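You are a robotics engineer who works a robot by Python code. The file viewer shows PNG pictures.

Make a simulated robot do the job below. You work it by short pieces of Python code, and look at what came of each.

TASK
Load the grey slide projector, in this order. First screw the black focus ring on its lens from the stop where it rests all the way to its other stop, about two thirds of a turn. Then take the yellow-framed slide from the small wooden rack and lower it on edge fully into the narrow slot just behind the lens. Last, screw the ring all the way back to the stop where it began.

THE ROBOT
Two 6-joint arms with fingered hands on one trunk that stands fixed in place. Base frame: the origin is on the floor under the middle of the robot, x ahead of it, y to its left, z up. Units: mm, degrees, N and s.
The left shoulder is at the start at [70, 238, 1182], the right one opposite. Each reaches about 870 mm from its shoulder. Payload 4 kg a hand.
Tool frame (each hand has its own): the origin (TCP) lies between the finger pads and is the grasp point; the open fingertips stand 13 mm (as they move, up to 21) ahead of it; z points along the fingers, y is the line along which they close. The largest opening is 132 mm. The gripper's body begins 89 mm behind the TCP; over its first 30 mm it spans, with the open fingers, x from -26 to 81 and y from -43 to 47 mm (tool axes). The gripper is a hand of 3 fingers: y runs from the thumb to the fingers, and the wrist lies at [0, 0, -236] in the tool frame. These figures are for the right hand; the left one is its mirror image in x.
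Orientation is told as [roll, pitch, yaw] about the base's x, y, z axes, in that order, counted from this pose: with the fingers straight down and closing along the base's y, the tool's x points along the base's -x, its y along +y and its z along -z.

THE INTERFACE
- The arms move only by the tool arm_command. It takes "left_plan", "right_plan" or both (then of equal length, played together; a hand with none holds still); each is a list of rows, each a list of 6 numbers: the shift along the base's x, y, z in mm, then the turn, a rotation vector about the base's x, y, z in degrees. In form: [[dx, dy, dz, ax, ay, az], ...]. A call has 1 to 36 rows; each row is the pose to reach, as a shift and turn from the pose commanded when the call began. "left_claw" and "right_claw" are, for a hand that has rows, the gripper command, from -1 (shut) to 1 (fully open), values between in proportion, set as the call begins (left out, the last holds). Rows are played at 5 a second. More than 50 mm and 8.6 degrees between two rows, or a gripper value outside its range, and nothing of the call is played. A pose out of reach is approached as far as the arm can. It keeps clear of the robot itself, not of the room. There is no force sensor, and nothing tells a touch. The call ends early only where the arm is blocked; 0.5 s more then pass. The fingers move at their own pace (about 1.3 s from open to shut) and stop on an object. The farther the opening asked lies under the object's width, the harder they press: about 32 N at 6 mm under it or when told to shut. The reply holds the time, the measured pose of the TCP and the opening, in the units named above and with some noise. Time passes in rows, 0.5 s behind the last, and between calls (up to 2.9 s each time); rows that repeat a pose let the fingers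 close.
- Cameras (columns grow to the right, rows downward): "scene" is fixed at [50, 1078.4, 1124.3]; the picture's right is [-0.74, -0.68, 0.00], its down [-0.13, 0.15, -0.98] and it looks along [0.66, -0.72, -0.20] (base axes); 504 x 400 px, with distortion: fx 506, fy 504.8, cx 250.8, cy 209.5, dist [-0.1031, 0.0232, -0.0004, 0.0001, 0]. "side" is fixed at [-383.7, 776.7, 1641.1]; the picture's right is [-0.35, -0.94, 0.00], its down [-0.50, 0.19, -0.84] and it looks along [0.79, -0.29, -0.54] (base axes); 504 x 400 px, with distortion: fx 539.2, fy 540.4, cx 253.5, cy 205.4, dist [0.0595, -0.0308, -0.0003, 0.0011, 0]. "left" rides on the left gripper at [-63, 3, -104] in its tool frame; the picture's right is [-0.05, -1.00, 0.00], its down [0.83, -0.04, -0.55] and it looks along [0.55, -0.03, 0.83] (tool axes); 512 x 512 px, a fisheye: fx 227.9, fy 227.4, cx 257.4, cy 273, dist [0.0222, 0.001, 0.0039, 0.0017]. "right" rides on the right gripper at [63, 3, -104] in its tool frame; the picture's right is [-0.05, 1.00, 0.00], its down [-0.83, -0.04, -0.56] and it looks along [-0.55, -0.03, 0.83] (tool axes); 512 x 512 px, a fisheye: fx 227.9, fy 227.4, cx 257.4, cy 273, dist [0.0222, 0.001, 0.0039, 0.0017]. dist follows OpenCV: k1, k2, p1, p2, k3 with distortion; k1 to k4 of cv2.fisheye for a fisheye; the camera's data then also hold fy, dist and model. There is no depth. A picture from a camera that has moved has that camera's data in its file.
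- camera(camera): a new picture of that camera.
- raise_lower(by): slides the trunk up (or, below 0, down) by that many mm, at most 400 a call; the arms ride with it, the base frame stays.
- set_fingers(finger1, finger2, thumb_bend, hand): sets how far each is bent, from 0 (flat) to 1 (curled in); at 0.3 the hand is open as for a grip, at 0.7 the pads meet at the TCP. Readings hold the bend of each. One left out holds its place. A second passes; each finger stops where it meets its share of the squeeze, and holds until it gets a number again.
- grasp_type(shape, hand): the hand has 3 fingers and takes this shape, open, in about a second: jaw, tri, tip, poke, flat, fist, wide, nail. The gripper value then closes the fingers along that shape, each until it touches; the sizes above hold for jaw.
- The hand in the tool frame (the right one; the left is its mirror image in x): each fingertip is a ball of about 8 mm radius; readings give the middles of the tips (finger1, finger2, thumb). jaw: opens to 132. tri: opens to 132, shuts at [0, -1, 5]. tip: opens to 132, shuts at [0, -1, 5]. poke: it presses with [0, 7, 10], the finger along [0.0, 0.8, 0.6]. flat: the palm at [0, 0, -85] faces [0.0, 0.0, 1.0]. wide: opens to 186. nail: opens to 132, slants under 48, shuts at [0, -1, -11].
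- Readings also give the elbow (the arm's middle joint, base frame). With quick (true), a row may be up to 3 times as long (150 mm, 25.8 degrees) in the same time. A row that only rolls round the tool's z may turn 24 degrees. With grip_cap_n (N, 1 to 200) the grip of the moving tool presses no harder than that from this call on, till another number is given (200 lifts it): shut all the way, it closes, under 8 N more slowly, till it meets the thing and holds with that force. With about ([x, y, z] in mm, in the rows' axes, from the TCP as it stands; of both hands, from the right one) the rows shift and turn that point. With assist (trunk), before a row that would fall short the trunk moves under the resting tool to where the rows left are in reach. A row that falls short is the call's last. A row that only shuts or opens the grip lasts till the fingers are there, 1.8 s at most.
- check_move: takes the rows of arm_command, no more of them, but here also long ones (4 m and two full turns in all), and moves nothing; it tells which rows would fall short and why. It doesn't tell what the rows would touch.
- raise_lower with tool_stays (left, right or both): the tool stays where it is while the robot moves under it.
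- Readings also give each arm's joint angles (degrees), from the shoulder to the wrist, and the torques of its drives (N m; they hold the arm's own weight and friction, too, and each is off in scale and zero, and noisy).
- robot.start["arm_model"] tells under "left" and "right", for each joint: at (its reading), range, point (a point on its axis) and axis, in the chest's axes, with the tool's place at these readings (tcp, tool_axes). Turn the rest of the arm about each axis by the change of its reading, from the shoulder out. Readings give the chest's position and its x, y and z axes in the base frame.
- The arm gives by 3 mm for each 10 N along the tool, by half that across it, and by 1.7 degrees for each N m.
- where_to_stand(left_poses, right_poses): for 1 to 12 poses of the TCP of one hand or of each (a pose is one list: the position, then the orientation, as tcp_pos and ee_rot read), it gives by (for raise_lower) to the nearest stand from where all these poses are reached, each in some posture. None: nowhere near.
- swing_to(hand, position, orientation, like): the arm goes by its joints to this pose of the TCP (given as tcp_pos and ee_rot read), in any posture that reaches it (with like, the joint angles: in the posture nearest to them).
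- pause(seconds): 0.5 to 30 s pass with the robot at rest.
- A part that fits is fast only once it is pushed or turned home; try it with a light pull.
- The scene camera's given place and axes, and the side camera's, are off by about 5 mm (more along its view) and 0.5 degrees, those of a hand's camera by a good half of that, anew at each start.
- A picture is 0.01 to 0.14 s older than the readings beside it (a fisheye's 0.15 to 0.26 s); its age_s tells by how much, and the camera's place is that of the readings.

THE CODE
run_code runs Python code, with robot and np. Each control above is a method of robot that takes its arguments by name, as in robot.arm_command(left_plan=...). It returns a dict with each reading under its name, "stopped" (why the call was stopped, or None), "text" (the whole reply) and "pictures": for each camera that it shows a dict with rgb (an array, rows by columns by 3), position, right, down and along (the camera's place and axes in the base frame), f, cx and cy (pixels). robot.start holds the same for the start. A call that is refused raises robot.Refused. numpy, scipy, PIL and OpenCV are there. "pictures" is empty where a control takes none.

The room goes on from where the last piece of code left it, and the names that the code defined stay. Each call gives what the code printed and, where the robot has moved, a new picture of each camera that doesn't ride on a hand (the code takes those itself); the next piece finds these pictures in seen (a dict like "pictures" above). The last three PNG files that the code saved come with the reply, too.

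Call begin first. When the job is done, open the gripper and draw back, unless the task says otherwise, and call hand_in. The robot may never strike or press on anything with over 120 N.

Request:
begin()

```text
The code runs in /workdir/runs/start0.
time: 0.0
left_tcp_pos: [383.7, 488.7, 1105.6]
left_ee_rot: [0.0, 0.1, 0.1]
left_width: 132.3
left_shape: jaw
left_bend: [0.3, 0.3, 0.3]
left_fingertips: [[-11.6, 74.1, 4.5], [12.3, 74.1, 5.0], [-0.4, -74.1, 4.2]]
left_joint angles: [13.8, 108.6, 0.0, 106.0, -68.5, 98.2, -74.7]
left_joint torques: [6.39, 12.49, -0.39, -2.1, 0.01, -0.05, 0.01]
left_elbow: [73.4, 541.1, 1290.1]
right_tcp_pos: [623.4, 6.2, 1154.3]
right_ee_rot: [-0.1, 0.1, 0.0]
right_width: 131.8
right_shape: jaw
right_bend: [0.3, 0.3, 0.3]
right_fingertips: [[11.9, 74.4, 5.2], [-12.1, 73.7, 5.1], [-0.5, -75.6, 4.1]]
right_joint angles: [109.3, -22.3, 0.0, 2.9, 7.7, -110.6, -66.1]
right_joint torques: [18.08, 4.66, 0.46, 5.9, 0.18, -0.22, -0.13]
right_elbow: [339.4, -115.9, 1308.6]
trunk travel left (down, up): [-628.0, 312.0]
chest position: [3.6, 2.6, 1180.7]
chest axes: [[1.0, 0.0002, -0.0026], [-0.0002, 1.0, -0.0018], [0.0026, 0.0018, 1.0]]
at 0 s; pictures: scene, side
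```

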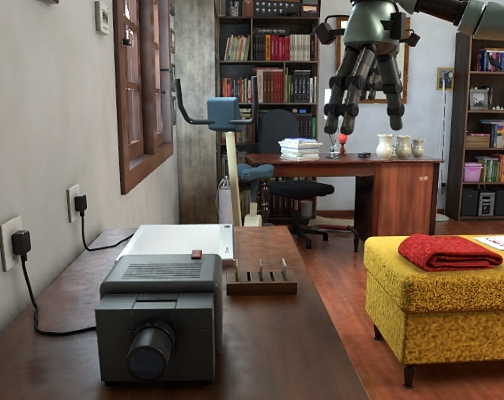

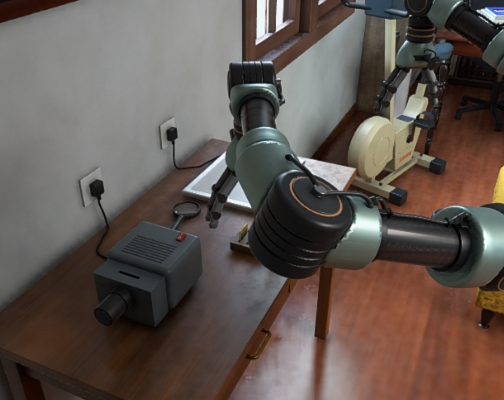

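```python
import json, cv2
from PIL import Image
print(robot.start.keys())
print(json.dumps(robot.start["arm_model"],indent=None))
def save(p,name,scale=1):
    im=Image.fromarray(np.asarray(p['rgb']).astype(np.uint8))
    if scale!=1: im=im.resize((int(im.width*scale),int(im.height*scale)),Image.LANCZOS)
    im.save(name)
r=robot.camera(camera='left'); pl=r['pictures']['left']; print({k:v for k,v in pl.items() if k!='rgb'})
r=robot.camera(camera='right'); pr=r['pictures']['right']
save(pl,'l.png',2); save(pr,'r.png',2)
save(robot.start['pictures']['scene'],'s.png',2.5)
print({k:v for k,v in robot.start['pictures']['scene'].items() if k!='rgb'})
```

```text
dict_keys(['stopped', 'text', 'time', 'left_tcp_pos', 'left_ee_rot', 'left_width', 'left_shape', 'left_bend', 'left_fingertips', 'left_joint angles', 'left_joint torques', 'left_elbow', 'right_tcp_pos', 'right_ee_rot', 'right_width', 'right_shape', 'right_bend', 'right_fingertips', 'right_joint angles', 'right_joint torques', 'right_elbow', 'trunk travel left (down, up)', 'chest position', 'chest axes', 'pictures', 'arm_model'])
{"left": {"at": [13.8, 108.6, 0.0, 106.01, -68.52, 98.2, -74.68], "range": [[-66.0, 170.0], [-23.0, 147.0], [0.0, 0.0], [2.0, 144.0], [-164.0, 164.0], [-115.0, 115.0], [-172.0, 172.0]], "point": [[67.0, 165.8, 0.9], [67.0, 235.6, 1.0], [59.6, 326.7, 31.0], [71.3, 539.2, 108.0], [173.5, 540.0, 133.7], [378.1, 483.9, 164.9], [378.3, 484.0, 109.9]], "axis": [[0.0, -1.0, -0.0018], [0.9705, -0.0004, 0.241], [0.0, 0.0, 0.0], [0.2284, 0.3206, -0.9193], [-0.9541, 0.2617, -0.1458], [0.264, 0.9645, 0.0037], [-0.0041, -0.0027, 1.0]], "slides": [false, false, false, false, false, false, false], "tcp": [379.1, 484.5, -71.4], "tool_axes": [[-1.0, -0.0001, -0.0041], [-0.0001, 1.0, 0.0027], [0.0041, 0.0027,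 -1.0]]}, "right": {"at": [109.3, -22.34, 0.0, 2.89, 7.72, -110.58, -66.07], "range": [[-66.0, 170.0], [-23.0, 147.0], [0.0, 0.0], [2.0, 144.0], [-164.0, 164.0], [-115.0, 115.0], [-172.0, 172.0]], "point": [[67.0, -170.0, 0.3], [67.0, -239.8, 0.2], [150.8, -203.3, 29.9], [336.6, -118.1, 127.3], [434.1, -79.3, 135.5], [617.3, 2.0, 211.8], [617.5, 2.2, 156.8]], "axis": [[0.0, -1.0, -0.0018], [0.333, 0.0017, -0.9429], [0.0, 0.0, 0.0], [0.3584, -0.9252, 0.1249], [0.8543, 0.379, 0.3557], [0.4058, -0.914, -0.0006], [0.0038, 0.0024, -1.0]], "slides": [false, false, false, false, false, false, false], "tcp": [618.2, 2.6, -24.5], "tool_axes": [[-1.0, -0.0001, -0.0038], [-0.0002, 1.0, 0.0024], [0.0038, 0.0024, -1.0]]}}
{'position': array([ 446.9,  492.6, 1208.7]), 'right': array([ 5.350e-02, -9.985e-01,  6.000e-04]), 'down': array([-0.8306, -0.0441,  0.5552]), 'along': array([-0.5543, -0.0301, -0.8317]), 'f': 227.9, 'cx': 257.4, 'cy': 273.0, 'fy': 227.4, 'dist': array([0.0222, 0.001 , 0.0039, 0.0017]), 'model': 'fisheye', 'age_s': 0.236}
{'position': array([  50. , 1078.4, 1124.3]), 'right': array([-0.7363, -0.6766,  0.    ]), 'down': array([-0.1341,  0.1459, -0.9802]), 'along': array([ 0.6632, -0.7217, -0.1982]), 'f': 506.0, 'cx': 250.8, 'cy': 209.5, 'fy': 504.8, 'dist': array([-1.031e-01,  2.320e-02, -4.000e-04,  1.000e-04,  0.000e+00]), 'model': 'radial', 'age_s': 0.03}
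at 0 s; pictures: l.png, r.png, s.png
```

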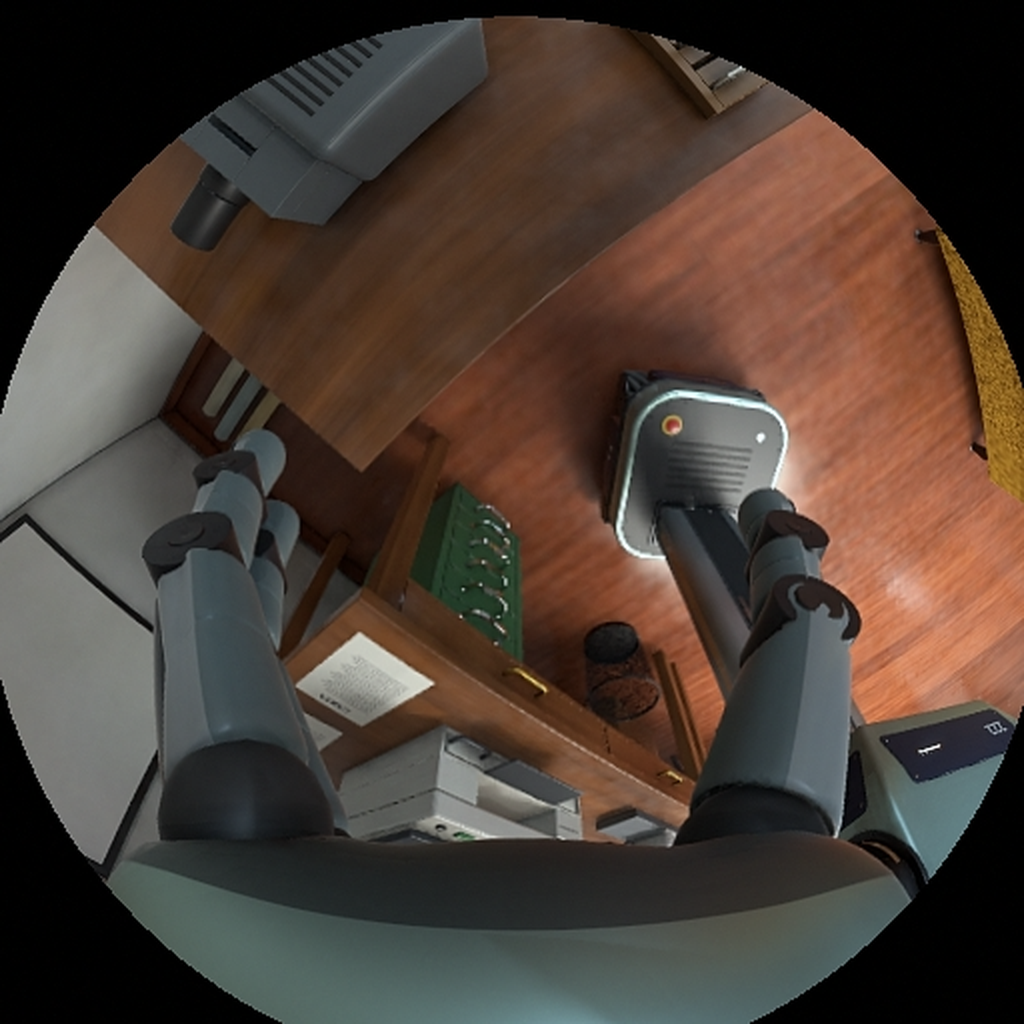

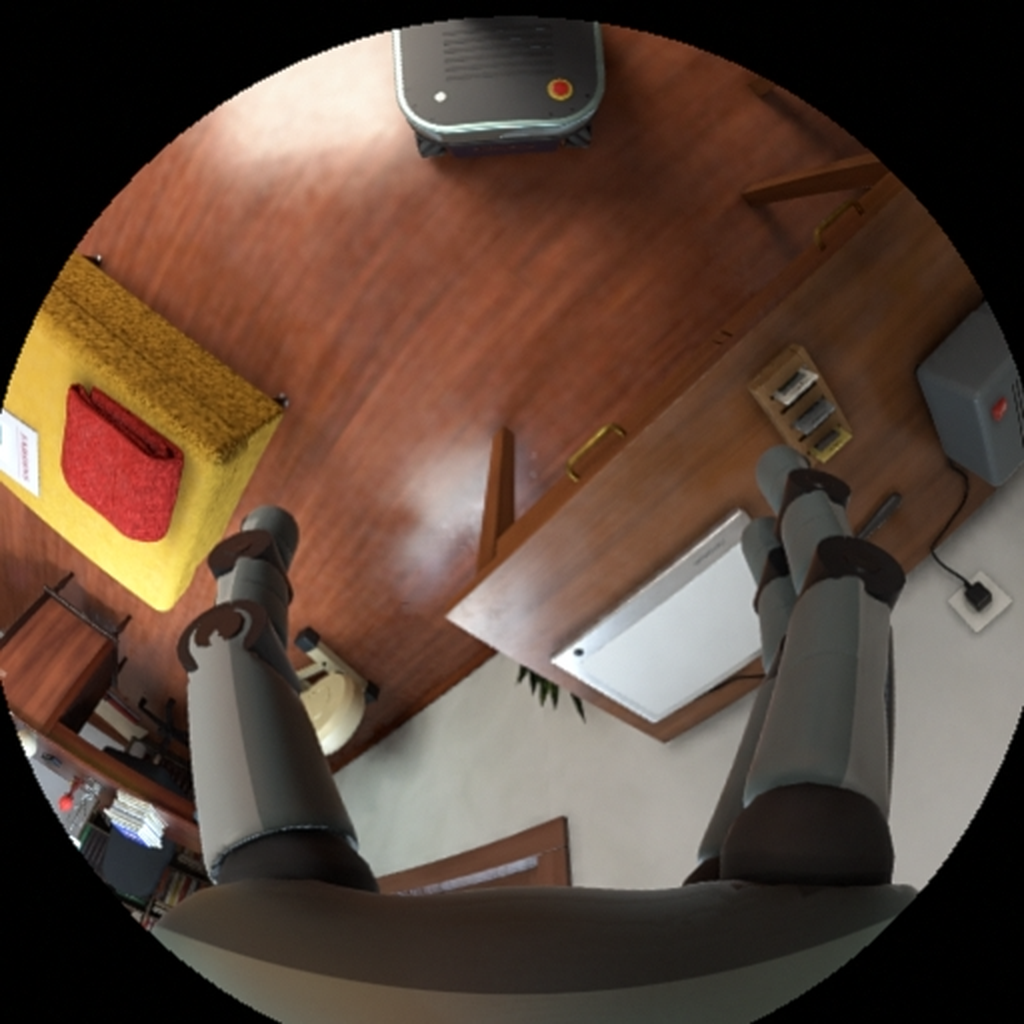

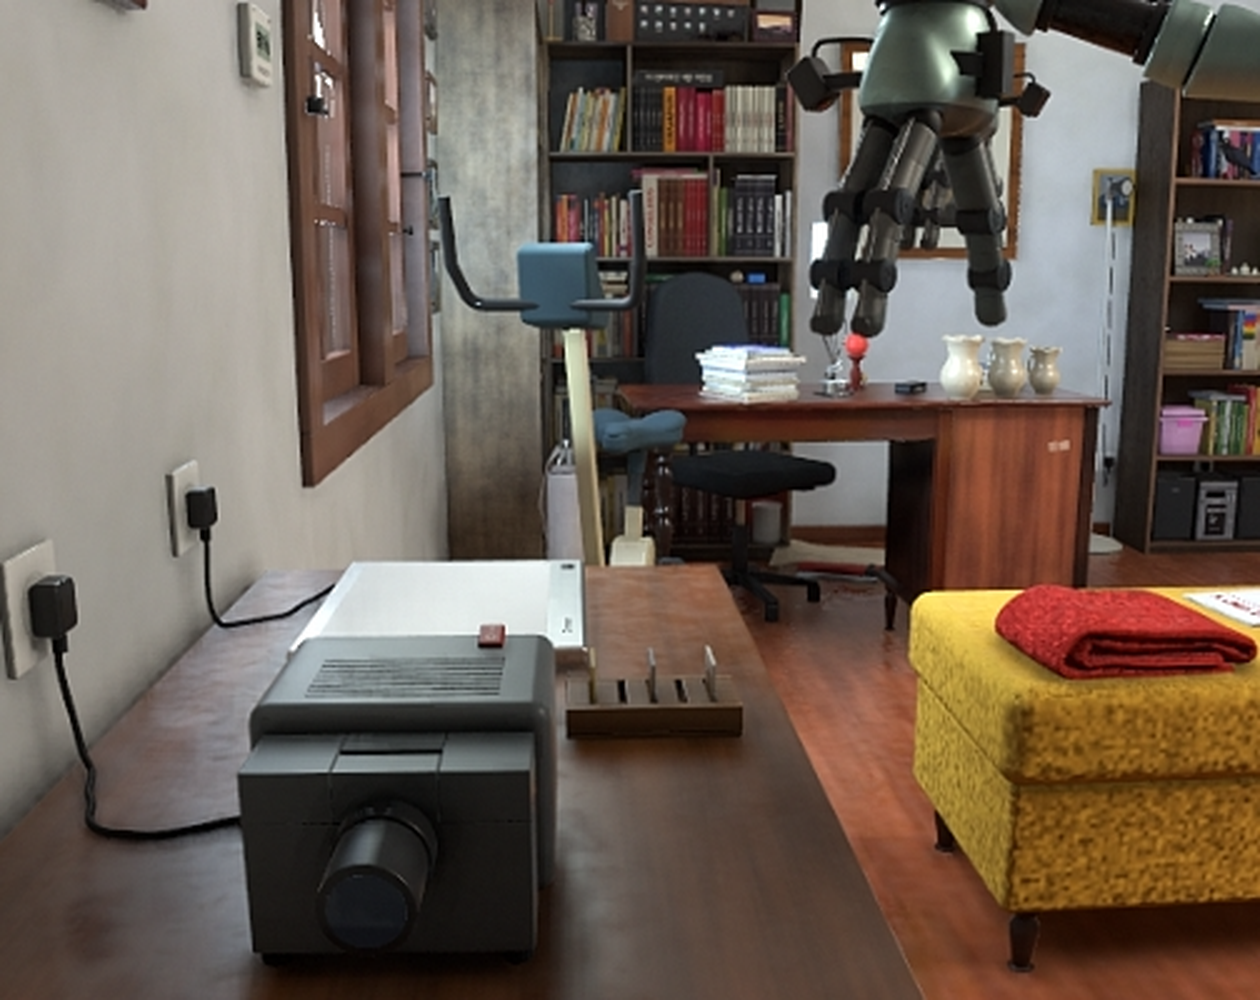

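```python
from scipy.spatial.transform import Rotation as Rot
from scipy.optimize import least_squares
np.set_printoptions(precision=2,suppress=True,linewidth=160)
def Kof(p): return np.array([[p['f'],0,p['cx']],[0,p['fy'],p['cy']],[0,0,1.]])
def Rof(p):
    R=np.array([p['right'],p['down'],p['along']],float).T
    U,S,Vt=np.linalg.svd(R); return U@Vt
def ray(p,u,v):
    if p['model']=='fisheye':
        x=(u-p['cx'])/p['f']; y=(v-p['cy'])/p['fy']; td=np.hypot(x,y); k=p['dist']; t=td
        for _ in range(30):
            f=t*(1+k[0]*t**2+k[1]*t**4+k[2]*t**6+k[3]*t**8)-td
            df=1+3*k[0]*t**2+5*k[1]*t**4+7*k[2]*t**6+9*k[3]*t**8
            t-=f/df
        d=np.array([np.sin(t)*x/max(td,1e-9),np.sin(t)*y/max(td,1e-9),np.cos(t)])
    else:
        q=cv2.undistortPoints(np.array([[[u,v]]],float),Kof(p),np.array(p['dist'],float))[0,0]
        d=np.array([q[0],q[1],1.]); d/=np.linalg.norm(d)
    return np.array(p['position'],float),Rof(p)@d
def proj(p,P):
    P=np.atleast_2d(np.asarray(P,float)); c=(P-p['position'])@Rof(p)
    if p['model']=='fisheye':
        r=np.hypot(c[:,0],c[:,1]); t=np.arctan2(r,c[:,2]); k=p['dist']
        td=t*(1+k[0]*t**2+k[1]*t**4+k[2]*t**6+k[3]*t**8); r=np.maximum(r,1e-9)
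        return np.c_[p['cx']+p['f']*td*c[:,0]/r,p['cy']+p['fy']*td*c[:,1]/r]
    x=c[:,0]/c[:,2]; y=c[:,1]/c[:,2]; k1,k2,p1,p2,k3=p['dist']; r2=x*x+y*y
    g=1+k1*r2+k2*r2**2+k3*r2**3
    xd=x*g+2*p1*x*y+p2*(r2+2*x*x); yd=y*g+p1*(r2+2*y*y)+2*p2*x*y
    return np.c_[p['cx']+p['f']*xd,p['cy']+p['fy']*yd]
def tri(obs):
    A=np.zeros((3,3)); b=np.zeros(3); rs=[ray(*o) for o in obs]
    for o,d in rs:
        M=np.eye(3)-np.outer(d,d); A+=M; b+=M@o
    P=np.linalg.solve(A,b)
    return P,np.array([np.linalg.norm(np.cross(P-o,d)) for o,d in rs])
def onz(p,u,v,z):
    o,d=ray(p,u,v); return o+d*(z-o[2])/d[2]
def crop(p,name,box,scale=6,grid=10,pts=None,gamma=1.0):
    a=np.asarray(p['rgb']).astype(float)
    if gamma!=1: a=255*(a/255)**gamma
    x0,y0,x1,y1=[int(b) for b in box]
    im=Image.fromarray(a.astype(np.uint8)).crop((x0,y0,x1,y1)).resize(((x1-x0)*scale,(y1-y0)*scale),Image.BICUBIC)
    im=np.array(im)
    if grid:
        for x in range((x0//grid+1)*grid,x1,grid):
            X=int((x-x0+.5)*scale); cv2.line(im,(X,0),(X,8),(255,255,0),1); cv2.putText(im,str(x),(X-12,20),0,.35,(255,255,0),1)
        for y in range((y0//grid+1)*grid,y1,grid):
            Y=int((y-y0+.5)*scale); cv2.line(im,(0,Y),(8,Y),(255,255,0),1); cv2.putText(im,str(y),(10,Y+4),0,.35,(255,255,0),1)
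    if pts is not None:
        for u,v in pts: cv2.circle(im,(int((u-x0+.5)*scale),int((v-y0+.5)*scale)),2,(0,255,0),-1)
    Image.fromarray(im).save(name)
S0=robot.start['pictures']['scene']; D0=robot.start['pictures']['side']; L0=pl; R0=pr
crop(D0,'a.png',(80,190,270,340),6,gamma=.7)
crop(S0,'b.png',(85,235,310,395),5,gamma=.7)
crop(L0,'c.png',(70,0,260,140),6,gamma=.7)
```

```text
at 0 s; pictures: a.png, b.png, c.png
```

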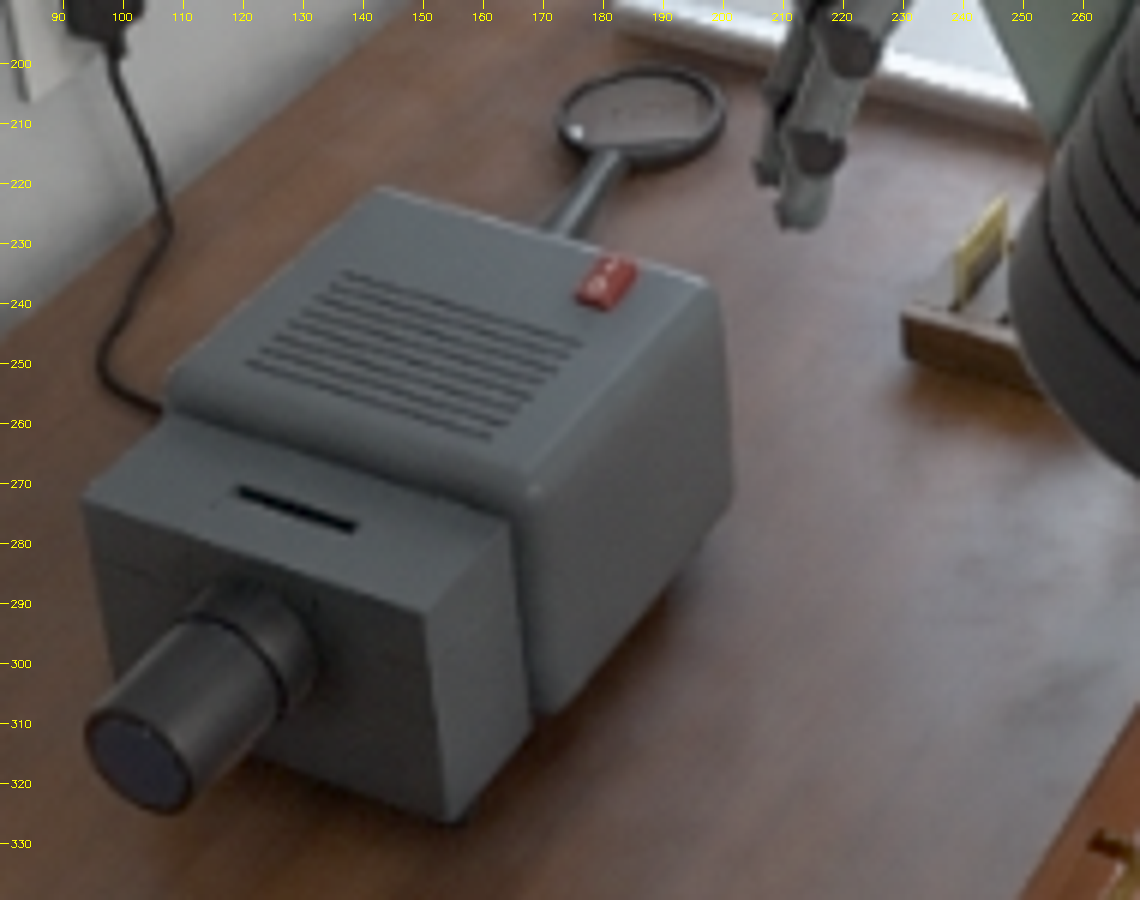

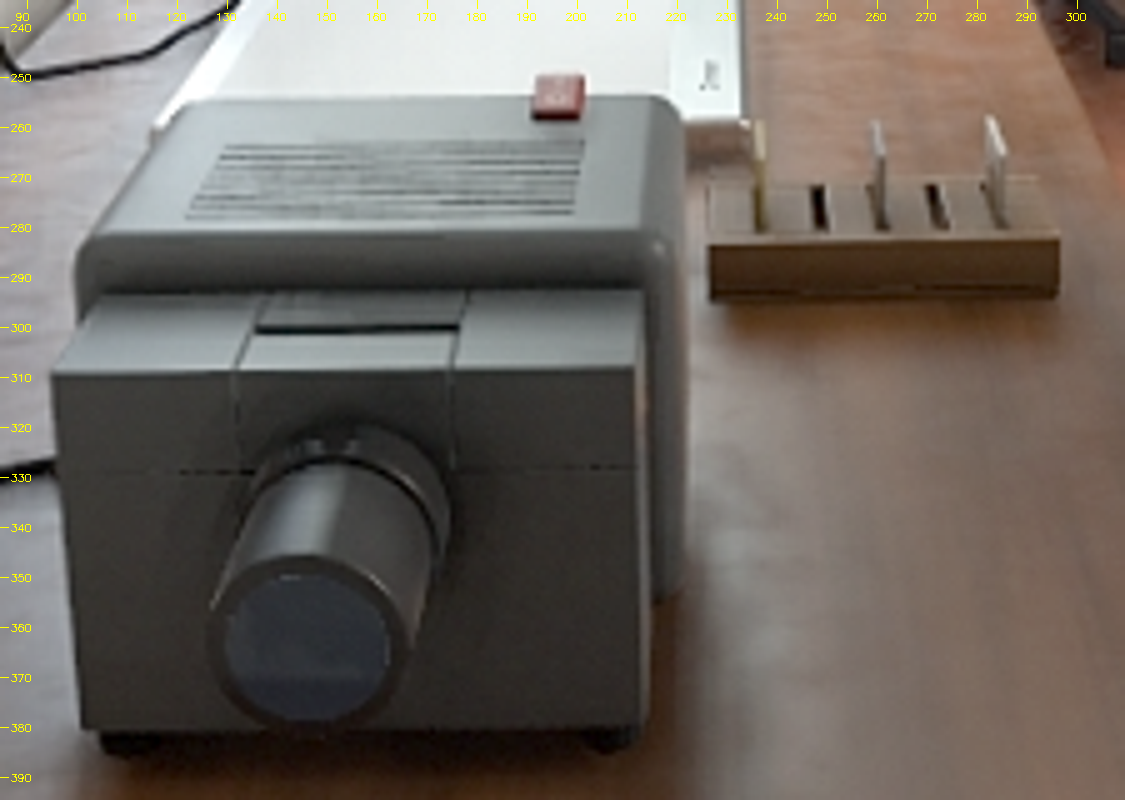

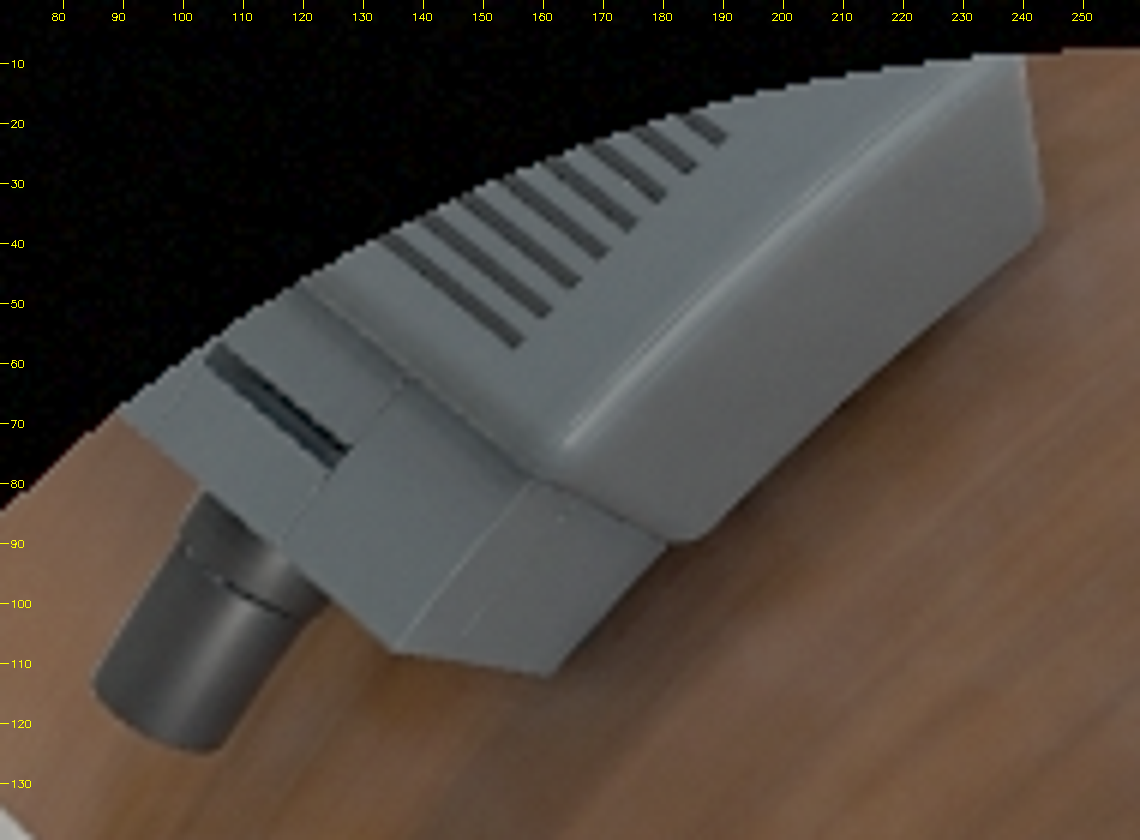

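```python
def c2(x0,y0,s,X,Y): return (x0+X/s-.5,y0+Y/s-.5)
d=lambda X,Y:(D0,)+c2(80,190,6,X,Y)
s=lambda X,Y:(S0,)+c2(85,235,5,X,Y)
l=lambda X,Y:(L0,)+c2(70,0,6,X,Y)
print('front top right',tri([d(425,615),s(636,367),l(391,652)]))
print('front top left',tri([d(83,497),s(52,375)]))
print('front bot right',tri([d(445,822),s(640,727),l(548,677)]))
print('back top right',tri([d(510,520),s(641,290),l(533,482)]))
print('slot right',tri([d(355,528),s(459,327),l(343,460)]))
print('slot left',tri([d(238,491),s(256,330),l(212,352)]))
print('lens',tri([d(138,762),s(308,647)]))
print('switch',tri([d(607,280),s(558,92)]))
print('rack corner',tri([d(902,316),s(709,240)]))
print('rack corner b',tri([d(905,355),s(711,299)]))
print('slide top near',tri([d(955,255),s(761,160)]))
print('slide top far',tri([d(1003,197),s(757,120)]))
```

```text
front top right (array([497.79, 674.3 , 876.05]), array([7.49, 6.79, 3.62]))
front top left (array([589.77, 783.18, 884.18]), array([6.21, 6.21]))
front bot right (array([498.71, 675.44, 774.7 ]), array([9.12, 7.41, 4.23]))
back top right (array([535.62, 636.07, 877.17]), array([7.4 , 6.26, 3.26]))
slot right (array([551.01, 688.08, 876.61]), array([8.74, 6.62, 3.86]))
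slot left (array([588.95, 725.56, 876.19]), array([7.31, 6.27, 2.97]))
lens (array([485.3 , 782.65, 848.88]), array([5.58, 5.58]))
switch (array([627.45, 580.42, 905.54]), array([4.6, 4.6]))
rack corner (array([704.12, 438.75, 800.26]), array([3.42, 3.42]))
rack corner b (array([706.13, 436.89, 776.11]), array([4.36, 4.36]))
slide top near (array([700.77, 414.51, 827.96]), array([4.41, 4.41]))
slide top far (array([735.69, 380.25, 828.57]), array([3.77, 3.77]))
at 0 s; pictures: none, as the robot has not moved
```

```python
import time
RZ=np.diag([-1.,1,-1])
def e2R(e): return Rot.from_euler('xyz',e,degrees=True).as_matrix()@RZ
def R2e(R): return Rot.from_matrix(R@RZ.T).as_euler('xyz',degrees=True)
def rv(v): return Rot.from_rotvec(np.radians(np.asarray(v,float))).as_matrix()
def vr(R): return np.degrees(Rot.from_matrix(R).as_rotvec())
def un(v): v=np.asarray(v,float); return v/np.linalg.norm(v)
AM=robot.start['arm_model']['left']
def fk(q,chest,AM=AM):
    R=np.eye(3); t=np.zeros(3); pts=[]
    for i in range(7):
        p=np.array(AM['point'][i]); a=np.array(AM['axis'][i]); pts.append(R@p+t+chest)
        if np.linalg.norm(a)<.5: continue
        Ri=rv(un(a)*(q[i]-AM['at'][i])); t=t+R@(p-Ri@p); R=R@Ri
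    return R@np.array(AM['tcp'])+t+chest, R@np.array(AM['tool_axes']).T, np.array(pts)
lo=np.array([r[0] for r in AM['range']]); hi=np.array([r[1] for r in AM['range']]); act=[0,1,3,4,5,6]
def ik(P,R,chest,q0):
    def f(x):
        q=np.zeros(7); q[act]=x; p,r,_=fk(q,chest)
        return np.r_[p-P,vr(r@R.T)*4]
    s=least_squares(f,np.clip(np.array(q0,float)[act],lo[act]+.01,hi[act]-.01),bounds=(lo[act],hi[act]))
    q=np.zeros(7); q[act]=s.x; return q,np.linalg.norm(s.fun)
rs=[robot.pause(seconds=0.5) for i in range(4)]
for r in rs: print(r['left_tcp_pos'],r['left_ee_rot'],r['chest position'],r['left_joint angles'],r['left_joint torques'])
print(fk(r['left_joint angles'],np.array(r['chest position'])))
print(r['text'])
```

```text
[384.2, 488.2, 1105.4] [-0.1, 0.2, 0.1] [3.9, 2.5, 1180.7] [13.5, 108.9, 0.0, 106.0, -68.3, 98.0, -74.8] [6.88, 11.98, -0.28, -2.22, -0.08, 0.02, 0.07]
[384.1, 488.3, 1105.5] [-0.1, 0.1, 0.1] [3.7, 2.5, 1180.7] [13.6, 108.8, 0.0, 106.0, -68.3, 98.0, -74.8] [6.14, 12.83, -0.32, -2.1, 0.02, -0.05, 0.01]
[384.0, 488.3, 1105.5] [-0.1, 0.1, 0.1] [3.7, 2.6, 1180.7] [13.6, 108.8, 0.0, 106.0, -68.3, 98.0, -74.8] [6.25, 12.65, -0.33, -2.23, 0.02, -0.05, 0.02]
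[384.0, 488.4, 1105.5] [-0.1, 0.1, 0.1] [3.7, 2.6, 1180.7] [13.6, 108.8, 0.0, 106.0, -68.3, 98.0, -74.8] [6.33, 12.52, -0.29, -2.19, -0.01, -0.05, 0.01]
(array([ 382.92,  486.57, 1109.07]), array([[-1.,  0.,  0.],
       [ 0.,  1.,  0.],
       [-0.,  0., -1.]]), array([[  70.7 ,  168.4 , 1181.6 ],
       [  70.7 ,  238.2 , 1181.7 ],
       [  63.33,  329.19, 1212.03],
       [  75.12,  541.44, 1289.71],
       [ 177.41,  542.26, 1315.06],
       [ 382.17,  486.26, 1345.37],
       [ 382.31,  486.29, 1290.37]]))
time: 2.0
left_tcp_pos: [384.0, 488.4, 1105.5]
left_ee_rot: [-0.1, 0.1, 0.1]
left_width: 132.3
left_shape: jaw
left_bend: [0.3, 0.3, 0.3]
left_fingertips: [[-11.6, 74.1, 4.5], [12.3, 74.1, 5.0], [-0.4, -74.1, 4.2]]
left_joint angles: [13.6, 108.8, 0.0, 106.0, -68.3, 98.0, -74.8]
left_joint torques: [6.33, 12.52, -0.29, -2.19, -0.01, -0.05, 0.01]
left_elbow: [73.8, 542.0, 1290.3]
right_tcp_pos: [623.6, 6.5, 1154.4]
right_ee_rot: [-0.1, 0.2, 0.0]
right_width: 131.8
right_shape: jaw
right_bend: [0.3, 0.3, 0.3]
right_fingertips: [[11.9, 74.4, 5.2], [-12.1, 73.7, 5.1], [-0.5, -75.6, 4.1]]
right_joint angles: [108.0, -22.4, 0.0, 5.4, 7.2, -111.9, -65.9]
right_joint torques: [18.98, 4.71, 1.42, 6.28, 0.09, -0.15, -0.21]
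right_elbow: [343.4, -113.4, 1302.5]
trunk travel left (down, up): [-628.0, 312.0]
chest position: [3.7, 2.6, 1180.7]
chest axes: [[1.0, 0.0, -0.0026], [0.0, 1.0, -0.0018], [0.0026, 0.0018, 1.0]]
at 2 s; pictures: scene, side
```

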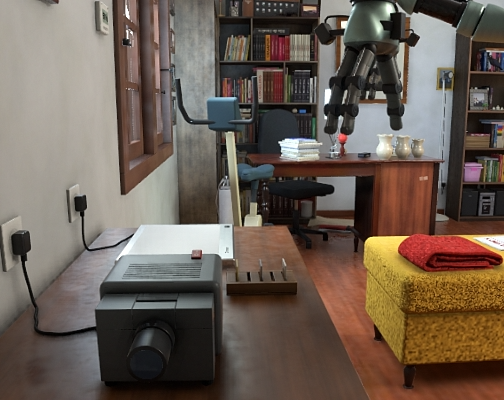

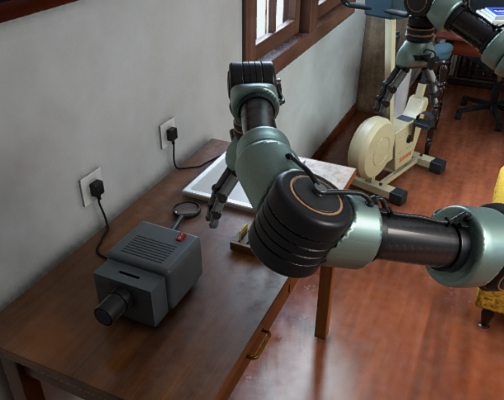

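```python
Z=np.array([0,0,1.])
A=un([-0.72,0.69,0]); B=np.cross(A,Z)
print(A,B)
def gripR(el,A_=None):
    a=A if A_ is None else A_; b=un(np.cross(a,Z)); u=np.cross(b,a)
    z=np.cos(np.radians(el))*b-np.sin(np.radians(el))*u; x=-a; return np.array([x,np.cross(z,x),z]).T
ST={'P':np.array([384.0,488.4,1105.5]),'R':e2R([0,0,0]),'r':r}
def rows_to(P,R,step=30,ang=6,P0=None,R0_=None):
    P0=ST['P'] if P0 is None else P0; Ra=ST['R'] if R0_ is None else R0_
    dP=np.array(P,float)-P0; w=vr(R@Ra.T)
    n=int(max(1,np.ceil(np.linalg.norm(dP)/step),np.ceil(np.linalg.norm(w)/ang)))
    return [(P0+dP*(i+1)/n, rv(w*(i+1)/n)@Ra) for i in range(n)]
def rel(poses): return [[float(x) for x in np.r_[p-ST['P'],vr(R@ST['R'].T)]] for p,R in poses]
def show(r):
    P=np.array(r['left_tcp_pos']); R=e2R(r['left_ee_rot'])
    print('t',r['time'],'P',P,'err',P-ST['P'],vr(R@ST['R'].T),'w',r['left_width'],'q',r['left_joint angles'],'chz',r['chest position'][2],'STOP' if r['stopped'] else '',r['stopped'] or '')
def play(poses,quiet=False,**kw):
    for i in range(0,len(poses),36):
        ch=poses[i:i+36]
        r=robot.arm_command(left_plan=rel(ch),**kw); ST['r']=r
        ST['P'],ST['R']=np.array(ch[-1][0],float),ch[-1][1]
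        if not quiet or r['stopped']: show(r)
        if r['stopped']:
            print(r['text']); raise RuntimeError('stopped')
    return r
def go(P,R=None,step=30,ang=6,**kw):
    return play(rows_to(P,ST['R'] if R is None else R,step,ang),**kw)
def chk(poses): return robot.check_move(left_plan=rel(poses))['text']
C=np.array([500,767,845.])
for cz in (1180,1080,1000,940):
    q=np.array([60,60,0,60,-90,60,60.])
    for el in (0,15,30,45,60,70,75,80,85):
        q,e=ik(C,gripR(el),np.array([3.7,2.6,cz]),q)
        print(cz,el,q,round(e,1),fk(q,np.array([3.7,2.6,cz]))[2][3])
Rv=gripR(60); Pv=C-Rv[:,2]*140
print(chk(rows_to(Pv,Rv)))
```

```text
[-0.72  0.69  0.  ] [ 0.69  0.72 -0.  ]
1180 0 [ -8.76  50.66   0.    68.84 -68.33 -35.28 -50.76] 0.0 [ 69.76 486.51 976.11]
1180 15 [-14.95  61.53   0.    78.36 -27.87 -33.97 -76.25] 0.0 [  60.5   520.29 1026.21]
1180 30 [ -15.65   70.63    0.     80.25    9.78  -35.02 -100.69] 0.0 [  71.03  540.82 1071.18]
1180 45 [  -4.73   70.53    0.     74.72   40.67  -44.76 -132.74] 0.0 [  91.89  540.63 1072.7 ]
1180 60 [  17.55   62.4     0.     60.91   46.58  -65.02 -157.11] 0.0 [ 144.25  522.53 1049.13]
1180 70 [  36.78   56.08    0.     44.48   38.51  -76.24 -170.05] 0.0 [ 202.01  504.43 1056.41]
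1180 75 [  42.74   54.34    0.     39.11   34.37  -79.6  -172.  ] 8.5 [ 219.71  498.89 1064.88]
1180 80 [  46.21   53.3     0.     36.18   31.51  -82.49 -172.  ] 20.6 [ 229.88  495.45 1070.87]
1180 85 [  49.46   52.39    0.     33.2    28.86  -84.99 -172.  ] 33.1 [ 239.03  492.33 1077.43]
1080 0 [ -66.    127.44    0.     83.83 -164.     68.97  155.12] 79.3 [ 260.74  492.58 1133.99]
1080 15 [ -22.06   89.66    0.     86.01 -164.     42.05   93.38] 51.9 [  97.67  558.76 1068.74]
1080 30 [ -21.6    90.      0.     85.32 -155.9    41.16   86.47] 25.3 [  98.47  558.77 1070.73]
1080 45 [ -11.96   90.01    0.     79.12 -122.57   46.35   52.8 ] 10.3 [  99.9   558.76 1075.55]
1080 60 [-33.68 110.44   0.    66.61 -75.12  40.17  32.85] 0.0 [ 157.4   538.42 1158.4 ]
1080 70 [-49.58 120.22   0.    50.46 -41.71  48.24  12.14] 0.0 [ 212.68  515.   1163.8 ]
1080 75 [-59.9  124.25   0.    38.41 -26.91  56.76   3.6 ] 0.0 [ 241.58  503.02 1146.61]
1080 80 [-66.   126.05   0.    30.63 -20.02  63.77   0.18] 7.9 [ 255.04  497.25 1131.44]
1080 85 [-66.   126.21   0.    30.09 -19.99  66.88   0.15] 21.8 [ 255.71  496.71 1131.75]
1000 0 [ -47.66  120.39    0.     88.36 -164.     65.95  137.23] 87.2 [ 210.45  514.51 1089.08]
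1000 15 [ -15.71   92.25    0.     89.08 -164.     50.23   91.59] 52.0 [ 102.81  558.49 1005.75]
1000 30 [  -5.43   90.01    0.     85.24 -141.36   52.32   65.52] 40.4 [100.4  558.75 998.9 ]
1000 45 [   2.67   90.01    0.     78.76 -119.05   59.45   42.9 ] 15.0 [ 100.48  558.74 1003.12]
1000 60 [-21.52 111.11   0.    66.14 -77.06  51.69  29.97] 0.0 [ 140.56  537.04 1098.22]
1000 70 [-39.65 121.45   0.    48.59 -46.61  58.3   12.61] 0.0 [ 200.11  511.43 1111.62]
1000 75 [-51.36 125.55   0.    35.11 -32.05  66.46   4.2 ] 0.0 [ 234.64  498.82 1094.99]
1000 80 [-66.   128.47   0.    17.06 -18.24  77.81  -2.3 ] 4.9 [ 264.85  489.06 1055.83]
1000 85 [-66.   128.61   0.    16.97 -18.49  80.38  -2.15] 19.2 [ 265.44  488.55 1056.09]
940 0 [ -15.16   99.98    0.     90.99 -164.     55.99   98.16] 82.9 [113.9  553.81 987.52]
940 15 [  -5.99   90.16    0.     90.83 -164.     55.87   83.5 ] 56.5 [100.46 558.75 939.48]
940 30 [   6.49   90.01    0.     84.57 -134.53   60.03   53.39] 39.9 [100.32 558.74 945.1 ]
940 45 [  12.93   90.01    0.     78.92 -118.58   67.43   37.58] 9.0 [ 99.74 558.73 948.4 ]
940 60 [-18.24 115.38   0.    62.86 -72.21  57.3   26.03] 0.0 [ 141.72  527.57 1062.89]
940 70 [-37.14 124.6    0.    42.95 -44.54  65.85   9.88] 0.0 [ 204.05  501.8  1068.94]
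940 75 [-52.28 128.53   0.    24.57 -28.85  76.19   0.89] 0.0 [ 246.66  488.74 1040.5 ]
940 80 [-63.18 129.99   0.    10.72 -19.94  85.03  -3.06] 11.1 [ 267.84  483.63 1008.31]
940 85 [-63.29 130.14   0.    10.72 -20.18  87.44  -2.92] 25.4 [ 268.52  483.12 1008.21]
left hand would fall short: row 2, 3, 4, 5, 6, 7, 8, 9, 10, 11, 12, 13, 14, 15, 16, 17, 18, 19, 20, 21, 22, 23 (row 2: joint 5 at its end (1 is at the shoulder); short by 4.0 mm and 2.0 degrees; the last pose is in reach with the trunk moved by 150.0 mm; with assist the robot looks for a place from which the rows are in reach)
left fingertips at the last pose, as now bent (base frame): [[399.0, 679.0, 927.0], [417.0, 663.0, 927.0], [497.0, 764.0, 1002.0]]
at 2 s; pictures: scene, side
```

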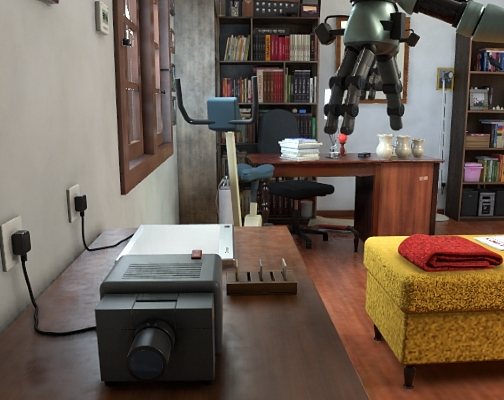

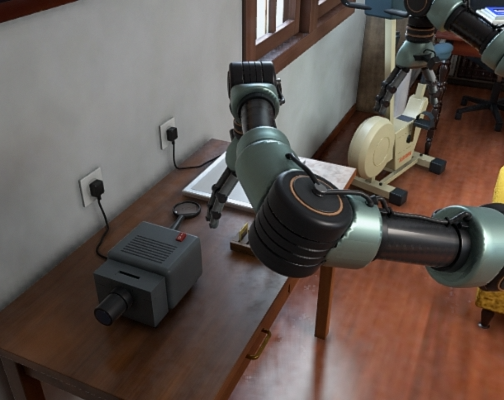

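```python
rng=np.random.default_rng(0)
def allik(P,R,chest,n=25):
    sols=[]
    for i in range(n):
        q,e=ik(P,R,chest,rng.uniform(lo,hi+1e-9))
        if e<.5 and not any(np.abs(q-s_).max()<1 for s_ in sols): sols.append(q)
    return sols
def chest(cz): return np.array([3.7,2.6,cz])
def jac(q,cz):
    p,R,_=fk(q,chest(cz)); J=[]
    for i in act:
        q2=q.copy(); q2[i]+=.1; p2,R2,_=fk(q2,chest(cz)); J.append(np.r_[(p2-p),vr(R2@R.T)*4]/.1)
    return np.array(J).T
def smin(q,cz): return np.linalg.svd(jac(q,cz))[1][-1]
FL=np.diag([-1.,-1,1])
t0=time.time()
for cz in (1250,1180,1120):
  for flip in (0,1):
    RR=lambda el: gripR(el)@(FL if flip else np.eye(3))
    for q40 in allik(C,RR(40),chest(cz),14):
        print('cz',cz,'flip',flip)
        out=[]
        for els in ((30,20,10),(40,50,60,70,75)):
            q=q40
            for el in els:
                q,e=ik(C,RR(el),chest(cz),q); out.append((el,q,e))
        for el,q,e in sorted(out,key=lambda x:x[0]):
            if el in(10,30,50,70,75): print('   ',el,q.round(0),round(e,1),round(smin(q,cz),2))
print(time.time()-t0)
```

```text
cz 1250 flip 0
    10 [ -4.  46.   0.  61. -65. -26. -57.] 0.0 0.65
    30 [  -5.   58.    0.   67. -164.   27.   57.] 18.8 0.84
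    50 [   7.   58.    0.   62. -142.   46.   32.] 0.0 1.1
    70 [  39.   51.    0.   32. -145.   66.    5.] 0.0 0.54
    75 [  57.   49.    0.   11. -154.   63.   -3.] 4.8 0.0
cz 1250 flip 0
    10 [ -4.  46.   0.  61. -65. -26. -57.] 0.0 0.65
    30 [  -6.   56.    0.   69.    1.  -29. -111.] 0.0 0.96
    50 [   7.   58.    0.   62.   38.  -46. -148.] 0.0 1.11
    70 [  36.   52.    0.   36.   36.  -66. -172.] 4.3 0.64
    75 [  40.   51.    0.   33.   34.  -70. -172.] 15.8 0.56
cz 1250 flip 1
    10 [ -4.  46.   0.  61. -65. -26. 123.] 0.0 0.65
    30 [ -6.  56.   0.  69.   1. -29.  69.] 0.0 0.96
    50 [  7.  58.   0.  62.  38. -46.  32.] 0.0 1.11
    70 [ 39.  51.   0.  32.  35. -66.   5.] 0.0 0.54
    75 [ 57.  49.   0.  11.  26. -63.  -3.] 4.7 0.0
cz 1250 flip 1
    10 [   9.   43.    0.   36. -134.  -23. -172.] 48.5 0.39
    30 [  -5.   58.    0.   67. -164.   27. -123.] 18.8 0.84
    50 [   7.   58.    0.   62. -142.   46. -148.] 0.0 1.1
    70 [  36.   52.    0.   36. -144.   66. -172.] 4.3 0.64
    75 [  40.   51.    0.   33. -146.   70. -172.] 15.8 0.56
cz 1180 flip 0
    10 [-66. 110.   0.  84. -19. -54. -17.] 29.5 0.81
    30 [-59. 109.   0.  80.  -4. -33. -33.] 0.0 0.74
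    50 [ -53.  112.    0.   71.   72.  -16. -106.] 0.0 0.42
    70 [ -66.  122.    0.   50.  152.  -35. -172.] 8.0 0.57
    75 [ -66.  123.    0.   49.  152.  -39. -172.] 19.8 0.59
cz 1180 flip 0
    10 [  -6.   64.    0.   66. -164.   18.   61.] 79.8 0.5
    30 [ -15.   71.    0.   79. -164.   35.   74.] 9.3 0.73
    50 [   2.   68.    0.   71. -134.   51.   38.] 0.0 0.87
    70 [  37.   56.    0.   44. -141.   76.   10.] 0.0 0.73
    75 [  50.   53.    0.   30. -150.   78.    3.] 0.0 0.46
cz 1180 flip 0
    10 [ -66.  123.    0.   83. -164.   52.  149.] 78.1 1.35
    30 [ -50.  106.    0.   81. -164.   29.  122.] 26.8 0.59
    50 [ -53.  112.    0.   71. -108.   16.   74.] 0.0 0.42
    70 [-66. 122.   0.  50. -28.  35.   7.] 7.9 0.57
    75 [-66. 122.   0.  49. -26.  40.   6.] 19.3 0.58
cz 1180 flip 1
    10 [-66. 110.   0.  84. -19. -54. 163.] 29.5 0.81
    30 [-59. 109.   0.  80.  -4. -33. 147.] 0.0 0.74
    50 [-53. 112.   0.  71.  72. -16.  74.] 0.0 0.42
    70 [-66. 122.   0.  50. 152. -35.   7.] 7.9 0.57
    75 [-66. 122.   0.  49. 154. -40.   6.] 19.3 0.58
cz 1180 flip 1
    10 [  -6.   64.    0.   66. -164.   18. -119.] 79.8 0.5
    30 [ -15.   71.    0.   79. -164.   35. -106.] 9.3 0.73
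    50 [   2.   68.    0.   71. -134.   51. -142.] 0.0 0.87
    70 [  37.   56.    0.   44. -141.   76. -170.] 0.0 0.73
    75 [  43.   54.    0.   39. -146.   80. -172.] 8.5 0.64
cz 1180 flip 1
    10 [ -66.  123.    0.   83. -164.   52.  -31.] 78.1 1.35
    30 [ -50.  105.    0.   81. -164.   29.  -58.] 26.8 0.58
    50 [ -53.  112.    0.   71. -108.   16. -106.] 0.0 0.42
    70 [ -66.  122.    0.   50.  -28.   35. -172.] 8.0 0.57
    75 [ -66.  123.    0.   49.  -28.   39. -172.] 19.8 0.59
cz 1180 flip 1
    10 [-13.  58.   0.  76. -41. -34. 112.] 0.0 1.01
    30 [-16.  71.   0.  80.  10. -35.  79.] 0.0 0.76
    50 [  2.  68.   0.  71.  46. -51.  38.] 0.0 0.87
    70 [ 37.  56.   0.  44.  39. -76.  10.] 0.0 0.73
    75 [ 50.  53.   0.  30.  30. -78.   3.] 0.0 0.46
8.442612409591675
at 2 s; pictures: none, as the robot has not moved
```

```python
print('wall socket',tri([(D0,92,187),(S0,11,243)]),tri([(D0,168,133),(S0,73,203)]))
cz=1240
Rv=gripR(40); Pv=C-Rv[:,2]*120+np.array([0,0,60])
qv,e=ik(Pv,Rv,chest(cz),[-6,56,0,80,10,-35,-120]); print(Pv,qv,e)
q0=np.array(ST['r']['left_joint angles'])
for t in np.linspace(0,1,11):
    p,R,pts=fk(q0+(qv-q0)*t,chest(cz)); print(round(t,1),p,'B',round(p@B),'wrist',pts[5],'elbow',pts[3])
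print('C·B',C@B)
```

```text
wall socket (array([942.61, 744.96, 895.9 ]), array([6.62, 6.62])) (array([1210.5 ,  478.28,  896.45]), array([5.41, 5.41]))
[436.4  700.63 982.13] [-20.77  89.98   0.    98.27  33.45 -61.25 -96.3 ] 65.93173599132675
0.0 [ 382.92  486.57 1168.37] B 616 wrist [ 382.17  486.26 1404.67] elbow [  75.12  541.44 1349.01]
0.1 [ 433.1   428.89 1155.03] B 609 wrist [ 393.38  492.96 1378.99] elbow [  83.35  544.69 1338.7 ]
0.2 [ 482.28  383.02 1162.67] B 610 wrist [ 402.61  499.48 1352.22] elbow [  90.36  547.61 1327.72]
0.3 [ 531.41  360.72 1183.14] B 628 wrist [ 409.75  505.8  1324.53] elbow [  96.1   550.19 1316.2 ]
0.4 [ 578.65  368.56 1204.35] B 666 wrist [ 414.71  511.91 1296.07] elbow [ 100.53  552.44 1304.26]
0.5 [ 618.89  406.48 1213.66] B 722 wrist [ 417.39  517.79 1267.02] elbow [ 103.61  554.35 1292.02]
0.6 [ 644.54  467.84 1201.48] B 784 wrist [ 417.72  523.41 1237.56] elbow [ 105.32  555.93 1279.62]
0.7 [ 647.55  540.96 1164.1 ] B 839 wrist [ 415.66  528.78 1207.88] elbow [ 105.67  557.15 1267.19]
0.8 [ 621.86  611.86 1104.93] B 872 wrist [ 411.17  533.87 1178.18] elbow [ 104.65  558.04 1254.86]
0.9 [ 565.72  667.36 1033.82] B 873 wrist [ 404.22  538.66 1148.67] elbow [ 102.27  558.57 1242.75]
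1.0 [483.06 698.17 964.56] B 838 wrist [ 394.8   543.15 1119.53] elbow [  98.58  558.77 1231.  ]
C·B 899.7176349413377
at 2 s; pictures: none, as the robot has not moved
```

```python
for cz in (1240,1280,1320):
  for el,back,up in ((60,110,0),(55,100,20),(45,80,30),(30,50,60),(60,0,0),(65,0,0),(15,0,0)):
    Rv=gripR(el); Pv=C-Rv[:,2]*back+Z*up
    qv,e=ik(Pv,Rv,chest(cz),[-6,56,0,80,10,-35,-120]); print(cz,el,back,up,Pv.round(0),qv.round(0),round(e,1),round(smin(qv,cz),2))
```

```text
1240 60 110 0 [462. 727. 940.] [ -17.   90.    0.   80.   71.  -52. -134.] 8.6 0.0
1240 55 100 20 [460. 726. 947.] [ -18.   90.    0.   82.   64.  -51. -127.] 20.7 0.0
1240 45 80 30 [461. 726. 932.] [ -26.   90.    0.   88.   42.  -44. -104.] 28.4 0.0
1240 30 50 60 [470. 736. 930.] [-37.  90.   0.  91.   4. -43. -67.] 19.7 0.0
1240 60 0 0 [500. 767. 845.] [  19.   56.    0.   53.   42.  -59. -161.] 0.0 0.98
1240 65 0 0 [500. 767. 845.] [  27.   54.    0.   46.   41.  -64. -167.] 0.0 0.84
1240 15 0 0 [500. 767. 845.] [ -7.  50.   0.  67. -43. -26. -73.] 0.0 0.78
1280 60 110 0 [462. 727. 940.] [ -16.   83.    0.   80.   64.  -51. -134.] 0.0 0.29
1280 55 100 20 [460. 726. 947.] [ -25.   90.    0.   83.   61.  -43. -122.] 9.3 0.0
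1280 45 80 30 [461. 726. 932.] [-33.  90.   0.  87.  35. -36. -95.] 11.6 0.0
1280 30 50 60 [470. 736. 930.] [-35.  83.   0.  90.  -1. -39. -70.] 0.0 0.27
1280 60 0 0 [500. 767. 845.] [  22.   52.    0.   46.   40.  -54. -164.] 0.0 0.92
1280 65 0 0 [500. 767. 845.] [  31.   50.    0.   37.   38.  -58. -171.] 0.0 0.69
1280 15 0 0 [500. 767. 845.] [ -1.  44.   0.  56. -60. -22. -63.] 0.0 0.55
1320 60 110 0 [462. 727. 940.] [  -7.   71.    0.   76.   54.  -54. -139.] 0.0 0.76
1320 55 100 20 [460. 726. 947.] [ -18.   78.    0.   81.   52.  -45. -127.] 0.0 0.51
1320 45 80 30 [461. 726. 932.] [ -24.   76.    0.   85.   30.  -38. -108.] 0.0 0.59
1320 30 50 60 [470. 736. 930.] [-22.  65.   0.  84.  -4. -36. -90.] 0.0 0.94
1320 60 0 0 [500. 767. 845.] [  27.   48.    0.   34.   38.  -47. -170.] 0.0 0.68
1320 65 0 0 [500. 767. 845.] [  32.   47.    0.   30.   36.  -51. -172.] 7.6 0.56
1320 15 0 0 [500. 767. 845.] [  7.  39.   0.  42. -89. -19. -39.] 0.0 0.37
at 2 s; pictures: none, as the robot has not moved
```

```python
def sync(r):
    ST['r']=r; ST['P']=np.array(r['left_tcp_pos'],float); ST['R']=e2R(r['left_ee_rot'])
r=robot.raise_lower(by=140); sync(r); show(r)
cz=r['chest position'][2]
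Rv=gripR(62); Pv=C-Rv[:,2]*130
qv,e=ik(Pv,Rv,chest(cz),[-6,56,0,80,10,-35,-120]); print(Pv,qv,e,smin(qv,cz))
q0=np.array(ST['r']['left_joint angles'])
for t in np.linspace(0,1,11):
    p,R,pts=fk(q0+(qv-q0)*t,chest(cz)); print(round(t,1),p,'B',round(p@B),'wrist',pts[5],'elbow',pts[3])
print(r['right_tcp_pos'])
```

```text
t 4.2 P [ 384.8  490.7 1245.6] err [0. 0. 0.] [0. 0. 0.] w 132.3 q [13.8, 108.6, 0.0, 106.0, -68.5, 98.3, -74.7] chz 1322.5  
[457.77 722.94 959.78] [  -9.52   75.67    0.     77.64   59.52  -55.46 -138.48] 4.139802324313124e-13 0.5747085571133361
0.0 [ 382.4   487.17 1251.12] B 616 wrist [ 381.81  486.55 1487.42] elbow [  75.   541.8 1430.5]
0.1 [ 435.85  426.89 1246.55] B 610 wrist [ 392.72  505.91 1465.04] elbow [  82.87  547.21 1412.99]
0.2 [ 490.5   386.39 1270.35] B 618 wrist [ 401.88  524.95 1440.02] elbow [  89.37  551.59 1394.76]
0.3 [ 545.22  380.92 1308.33] B 652 wrist [ 408.99  543.49 1412.5 ] elbow [  94.42  554.94 1375.96]
0.4 [ 595.37  416.01 1340.83] B 712 wrist [ 413.79  561.33 1382.63] elbow [  97.98  557.25 1356.74]
0.5 [ 633.39  485.64 1348.96] B 789 wrist [ 416.01  578.27 1350.61] elbow [ 100.02  558.5  1337.24]
0.6 [ 650.81  573.78 1320.55] B 865 wrist [ 415.42  594.12 1316.71] elbow [ 100.52  558.69 1317.61]
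0.7 [ 641.1   658.88 1254.05] B 919 wrist [ 411.79  608.67 1281.2 ] elbow [  99.46  557.83 1298.02]
0.8 [ 602.25  719.98 1159.18] B 937 wrist [ 404.95  621.75 1244.4 ] elbow [  96.87  555.91 1278.61]
0.9 [ 538.1   742.65 1054.03] B 909 wrist [ 394.75  633.17 1206.68] elbow [  92.77  552.94 1259.54]
1.0 [457.77 722.94 959.78] B 839 wrist [ 381.06  642.76 1168.41] elbow [  87.2   548.93 1240.96]
[625.3, 7.2, 1293.0]
at 4 s; pictures: scene, side
```

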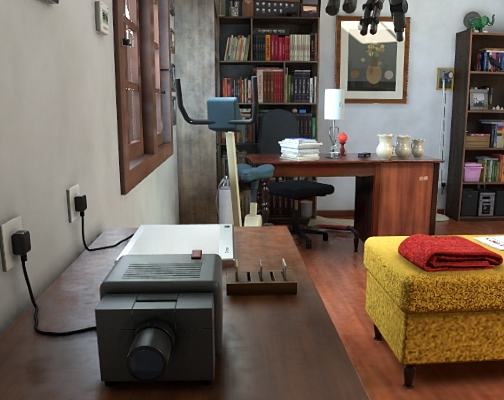

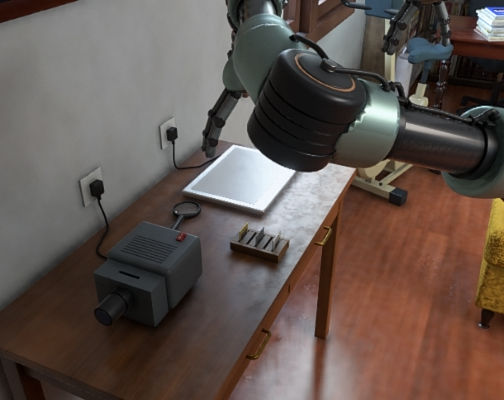

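```python
Rv=gripR(64); Pv=C-Rv[:,2]*150+B*10
qv,e=ik(Pv,Rv,chest(cz),qv); print(Pv,qv,e,smin(qv,cz))
r=robot.swing_to(hand='left',position=[float(x) for x in Pv],orientation=[float(x) for x in R2e(Rv)],like=[float(x) for x in qv])
ST['P'],ST['R'],ST['r']=Pv,Rv,r; show(r); print(r['text'][:300])
V=[]
def snap(name=None,scale=2,wait=0.5):
    if wait: robot.pause(seconds=wait)
    r=robot.camera(camera='left'); p=dict(r['pictures']['left'])
    p['P']=np.array(r['left_tcp_pos'],float); p['R']=e2R(r['left_ee_rot']); p['tips']=np.array(r['left_fingertips']); p['w']=r['left_width']; p['Pc']=ST['P'].copy(); p['Rc']=ST['R'].copy()
    V.append(p); ST['r']=r
    if name: save(p,name,scale)
    return p
p=snap('l.png'); print(p['P'],R2e(p['R']))
```

```text
[461.42 726.75 979.82] [  -4.53   75.44    0.     75.76   61.45  -60.74 -142.63] 1.2596037924827502e-12 0.5602660767302052
t 9.8 P [461.7 727.  979.5] err [ 0.28  0.25 -0.32] [ 0.07  0.07 -0.12] w 132.3 q [-7.4, 78.4, 0.0, 77.1, 63.9, -59.0, -140.9] chz 1322.4  
time: 9.8
left_tcp_pos: [461.7, 727.0, 979.5]
left_ee_rot: [-26.0, -0.1, 136.1]
left_width: 132.3
left_shape: jaw
left_bend: [0.3, 0.3, 0.3]
left_fingertips: [[-11.6, 74.1, 4.5], [12.3, 74.1, 5.0], [-0.4, -74.1, 4.2]]
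left_joint angles: [-7.4, 78.4, 0.0, 77.1, 63.9, -59.0, -140.9]
left_joint torques
Traceback (most recent call last):
  File "code10", line 14, in <module>
    p=snap('l.png'); print(p['P'],R2e(p['R']))
  File "code10", line 10, in snap
    p['P']=np.array(r['left_tcp_pos'],float); p['R']=e2R(r['left_ee_rot']); p['tips']=np.array(r['left_fingertips']); p['w']=r['left_width']; p['Pc']=ST['P'].copy(); p['Rc']=ST['R'].copy()
                    ~^^^^^^^^^^^^^^^^
KeyError: 'left_tcp_pos'
at 10 s; pictures: scene, side
```

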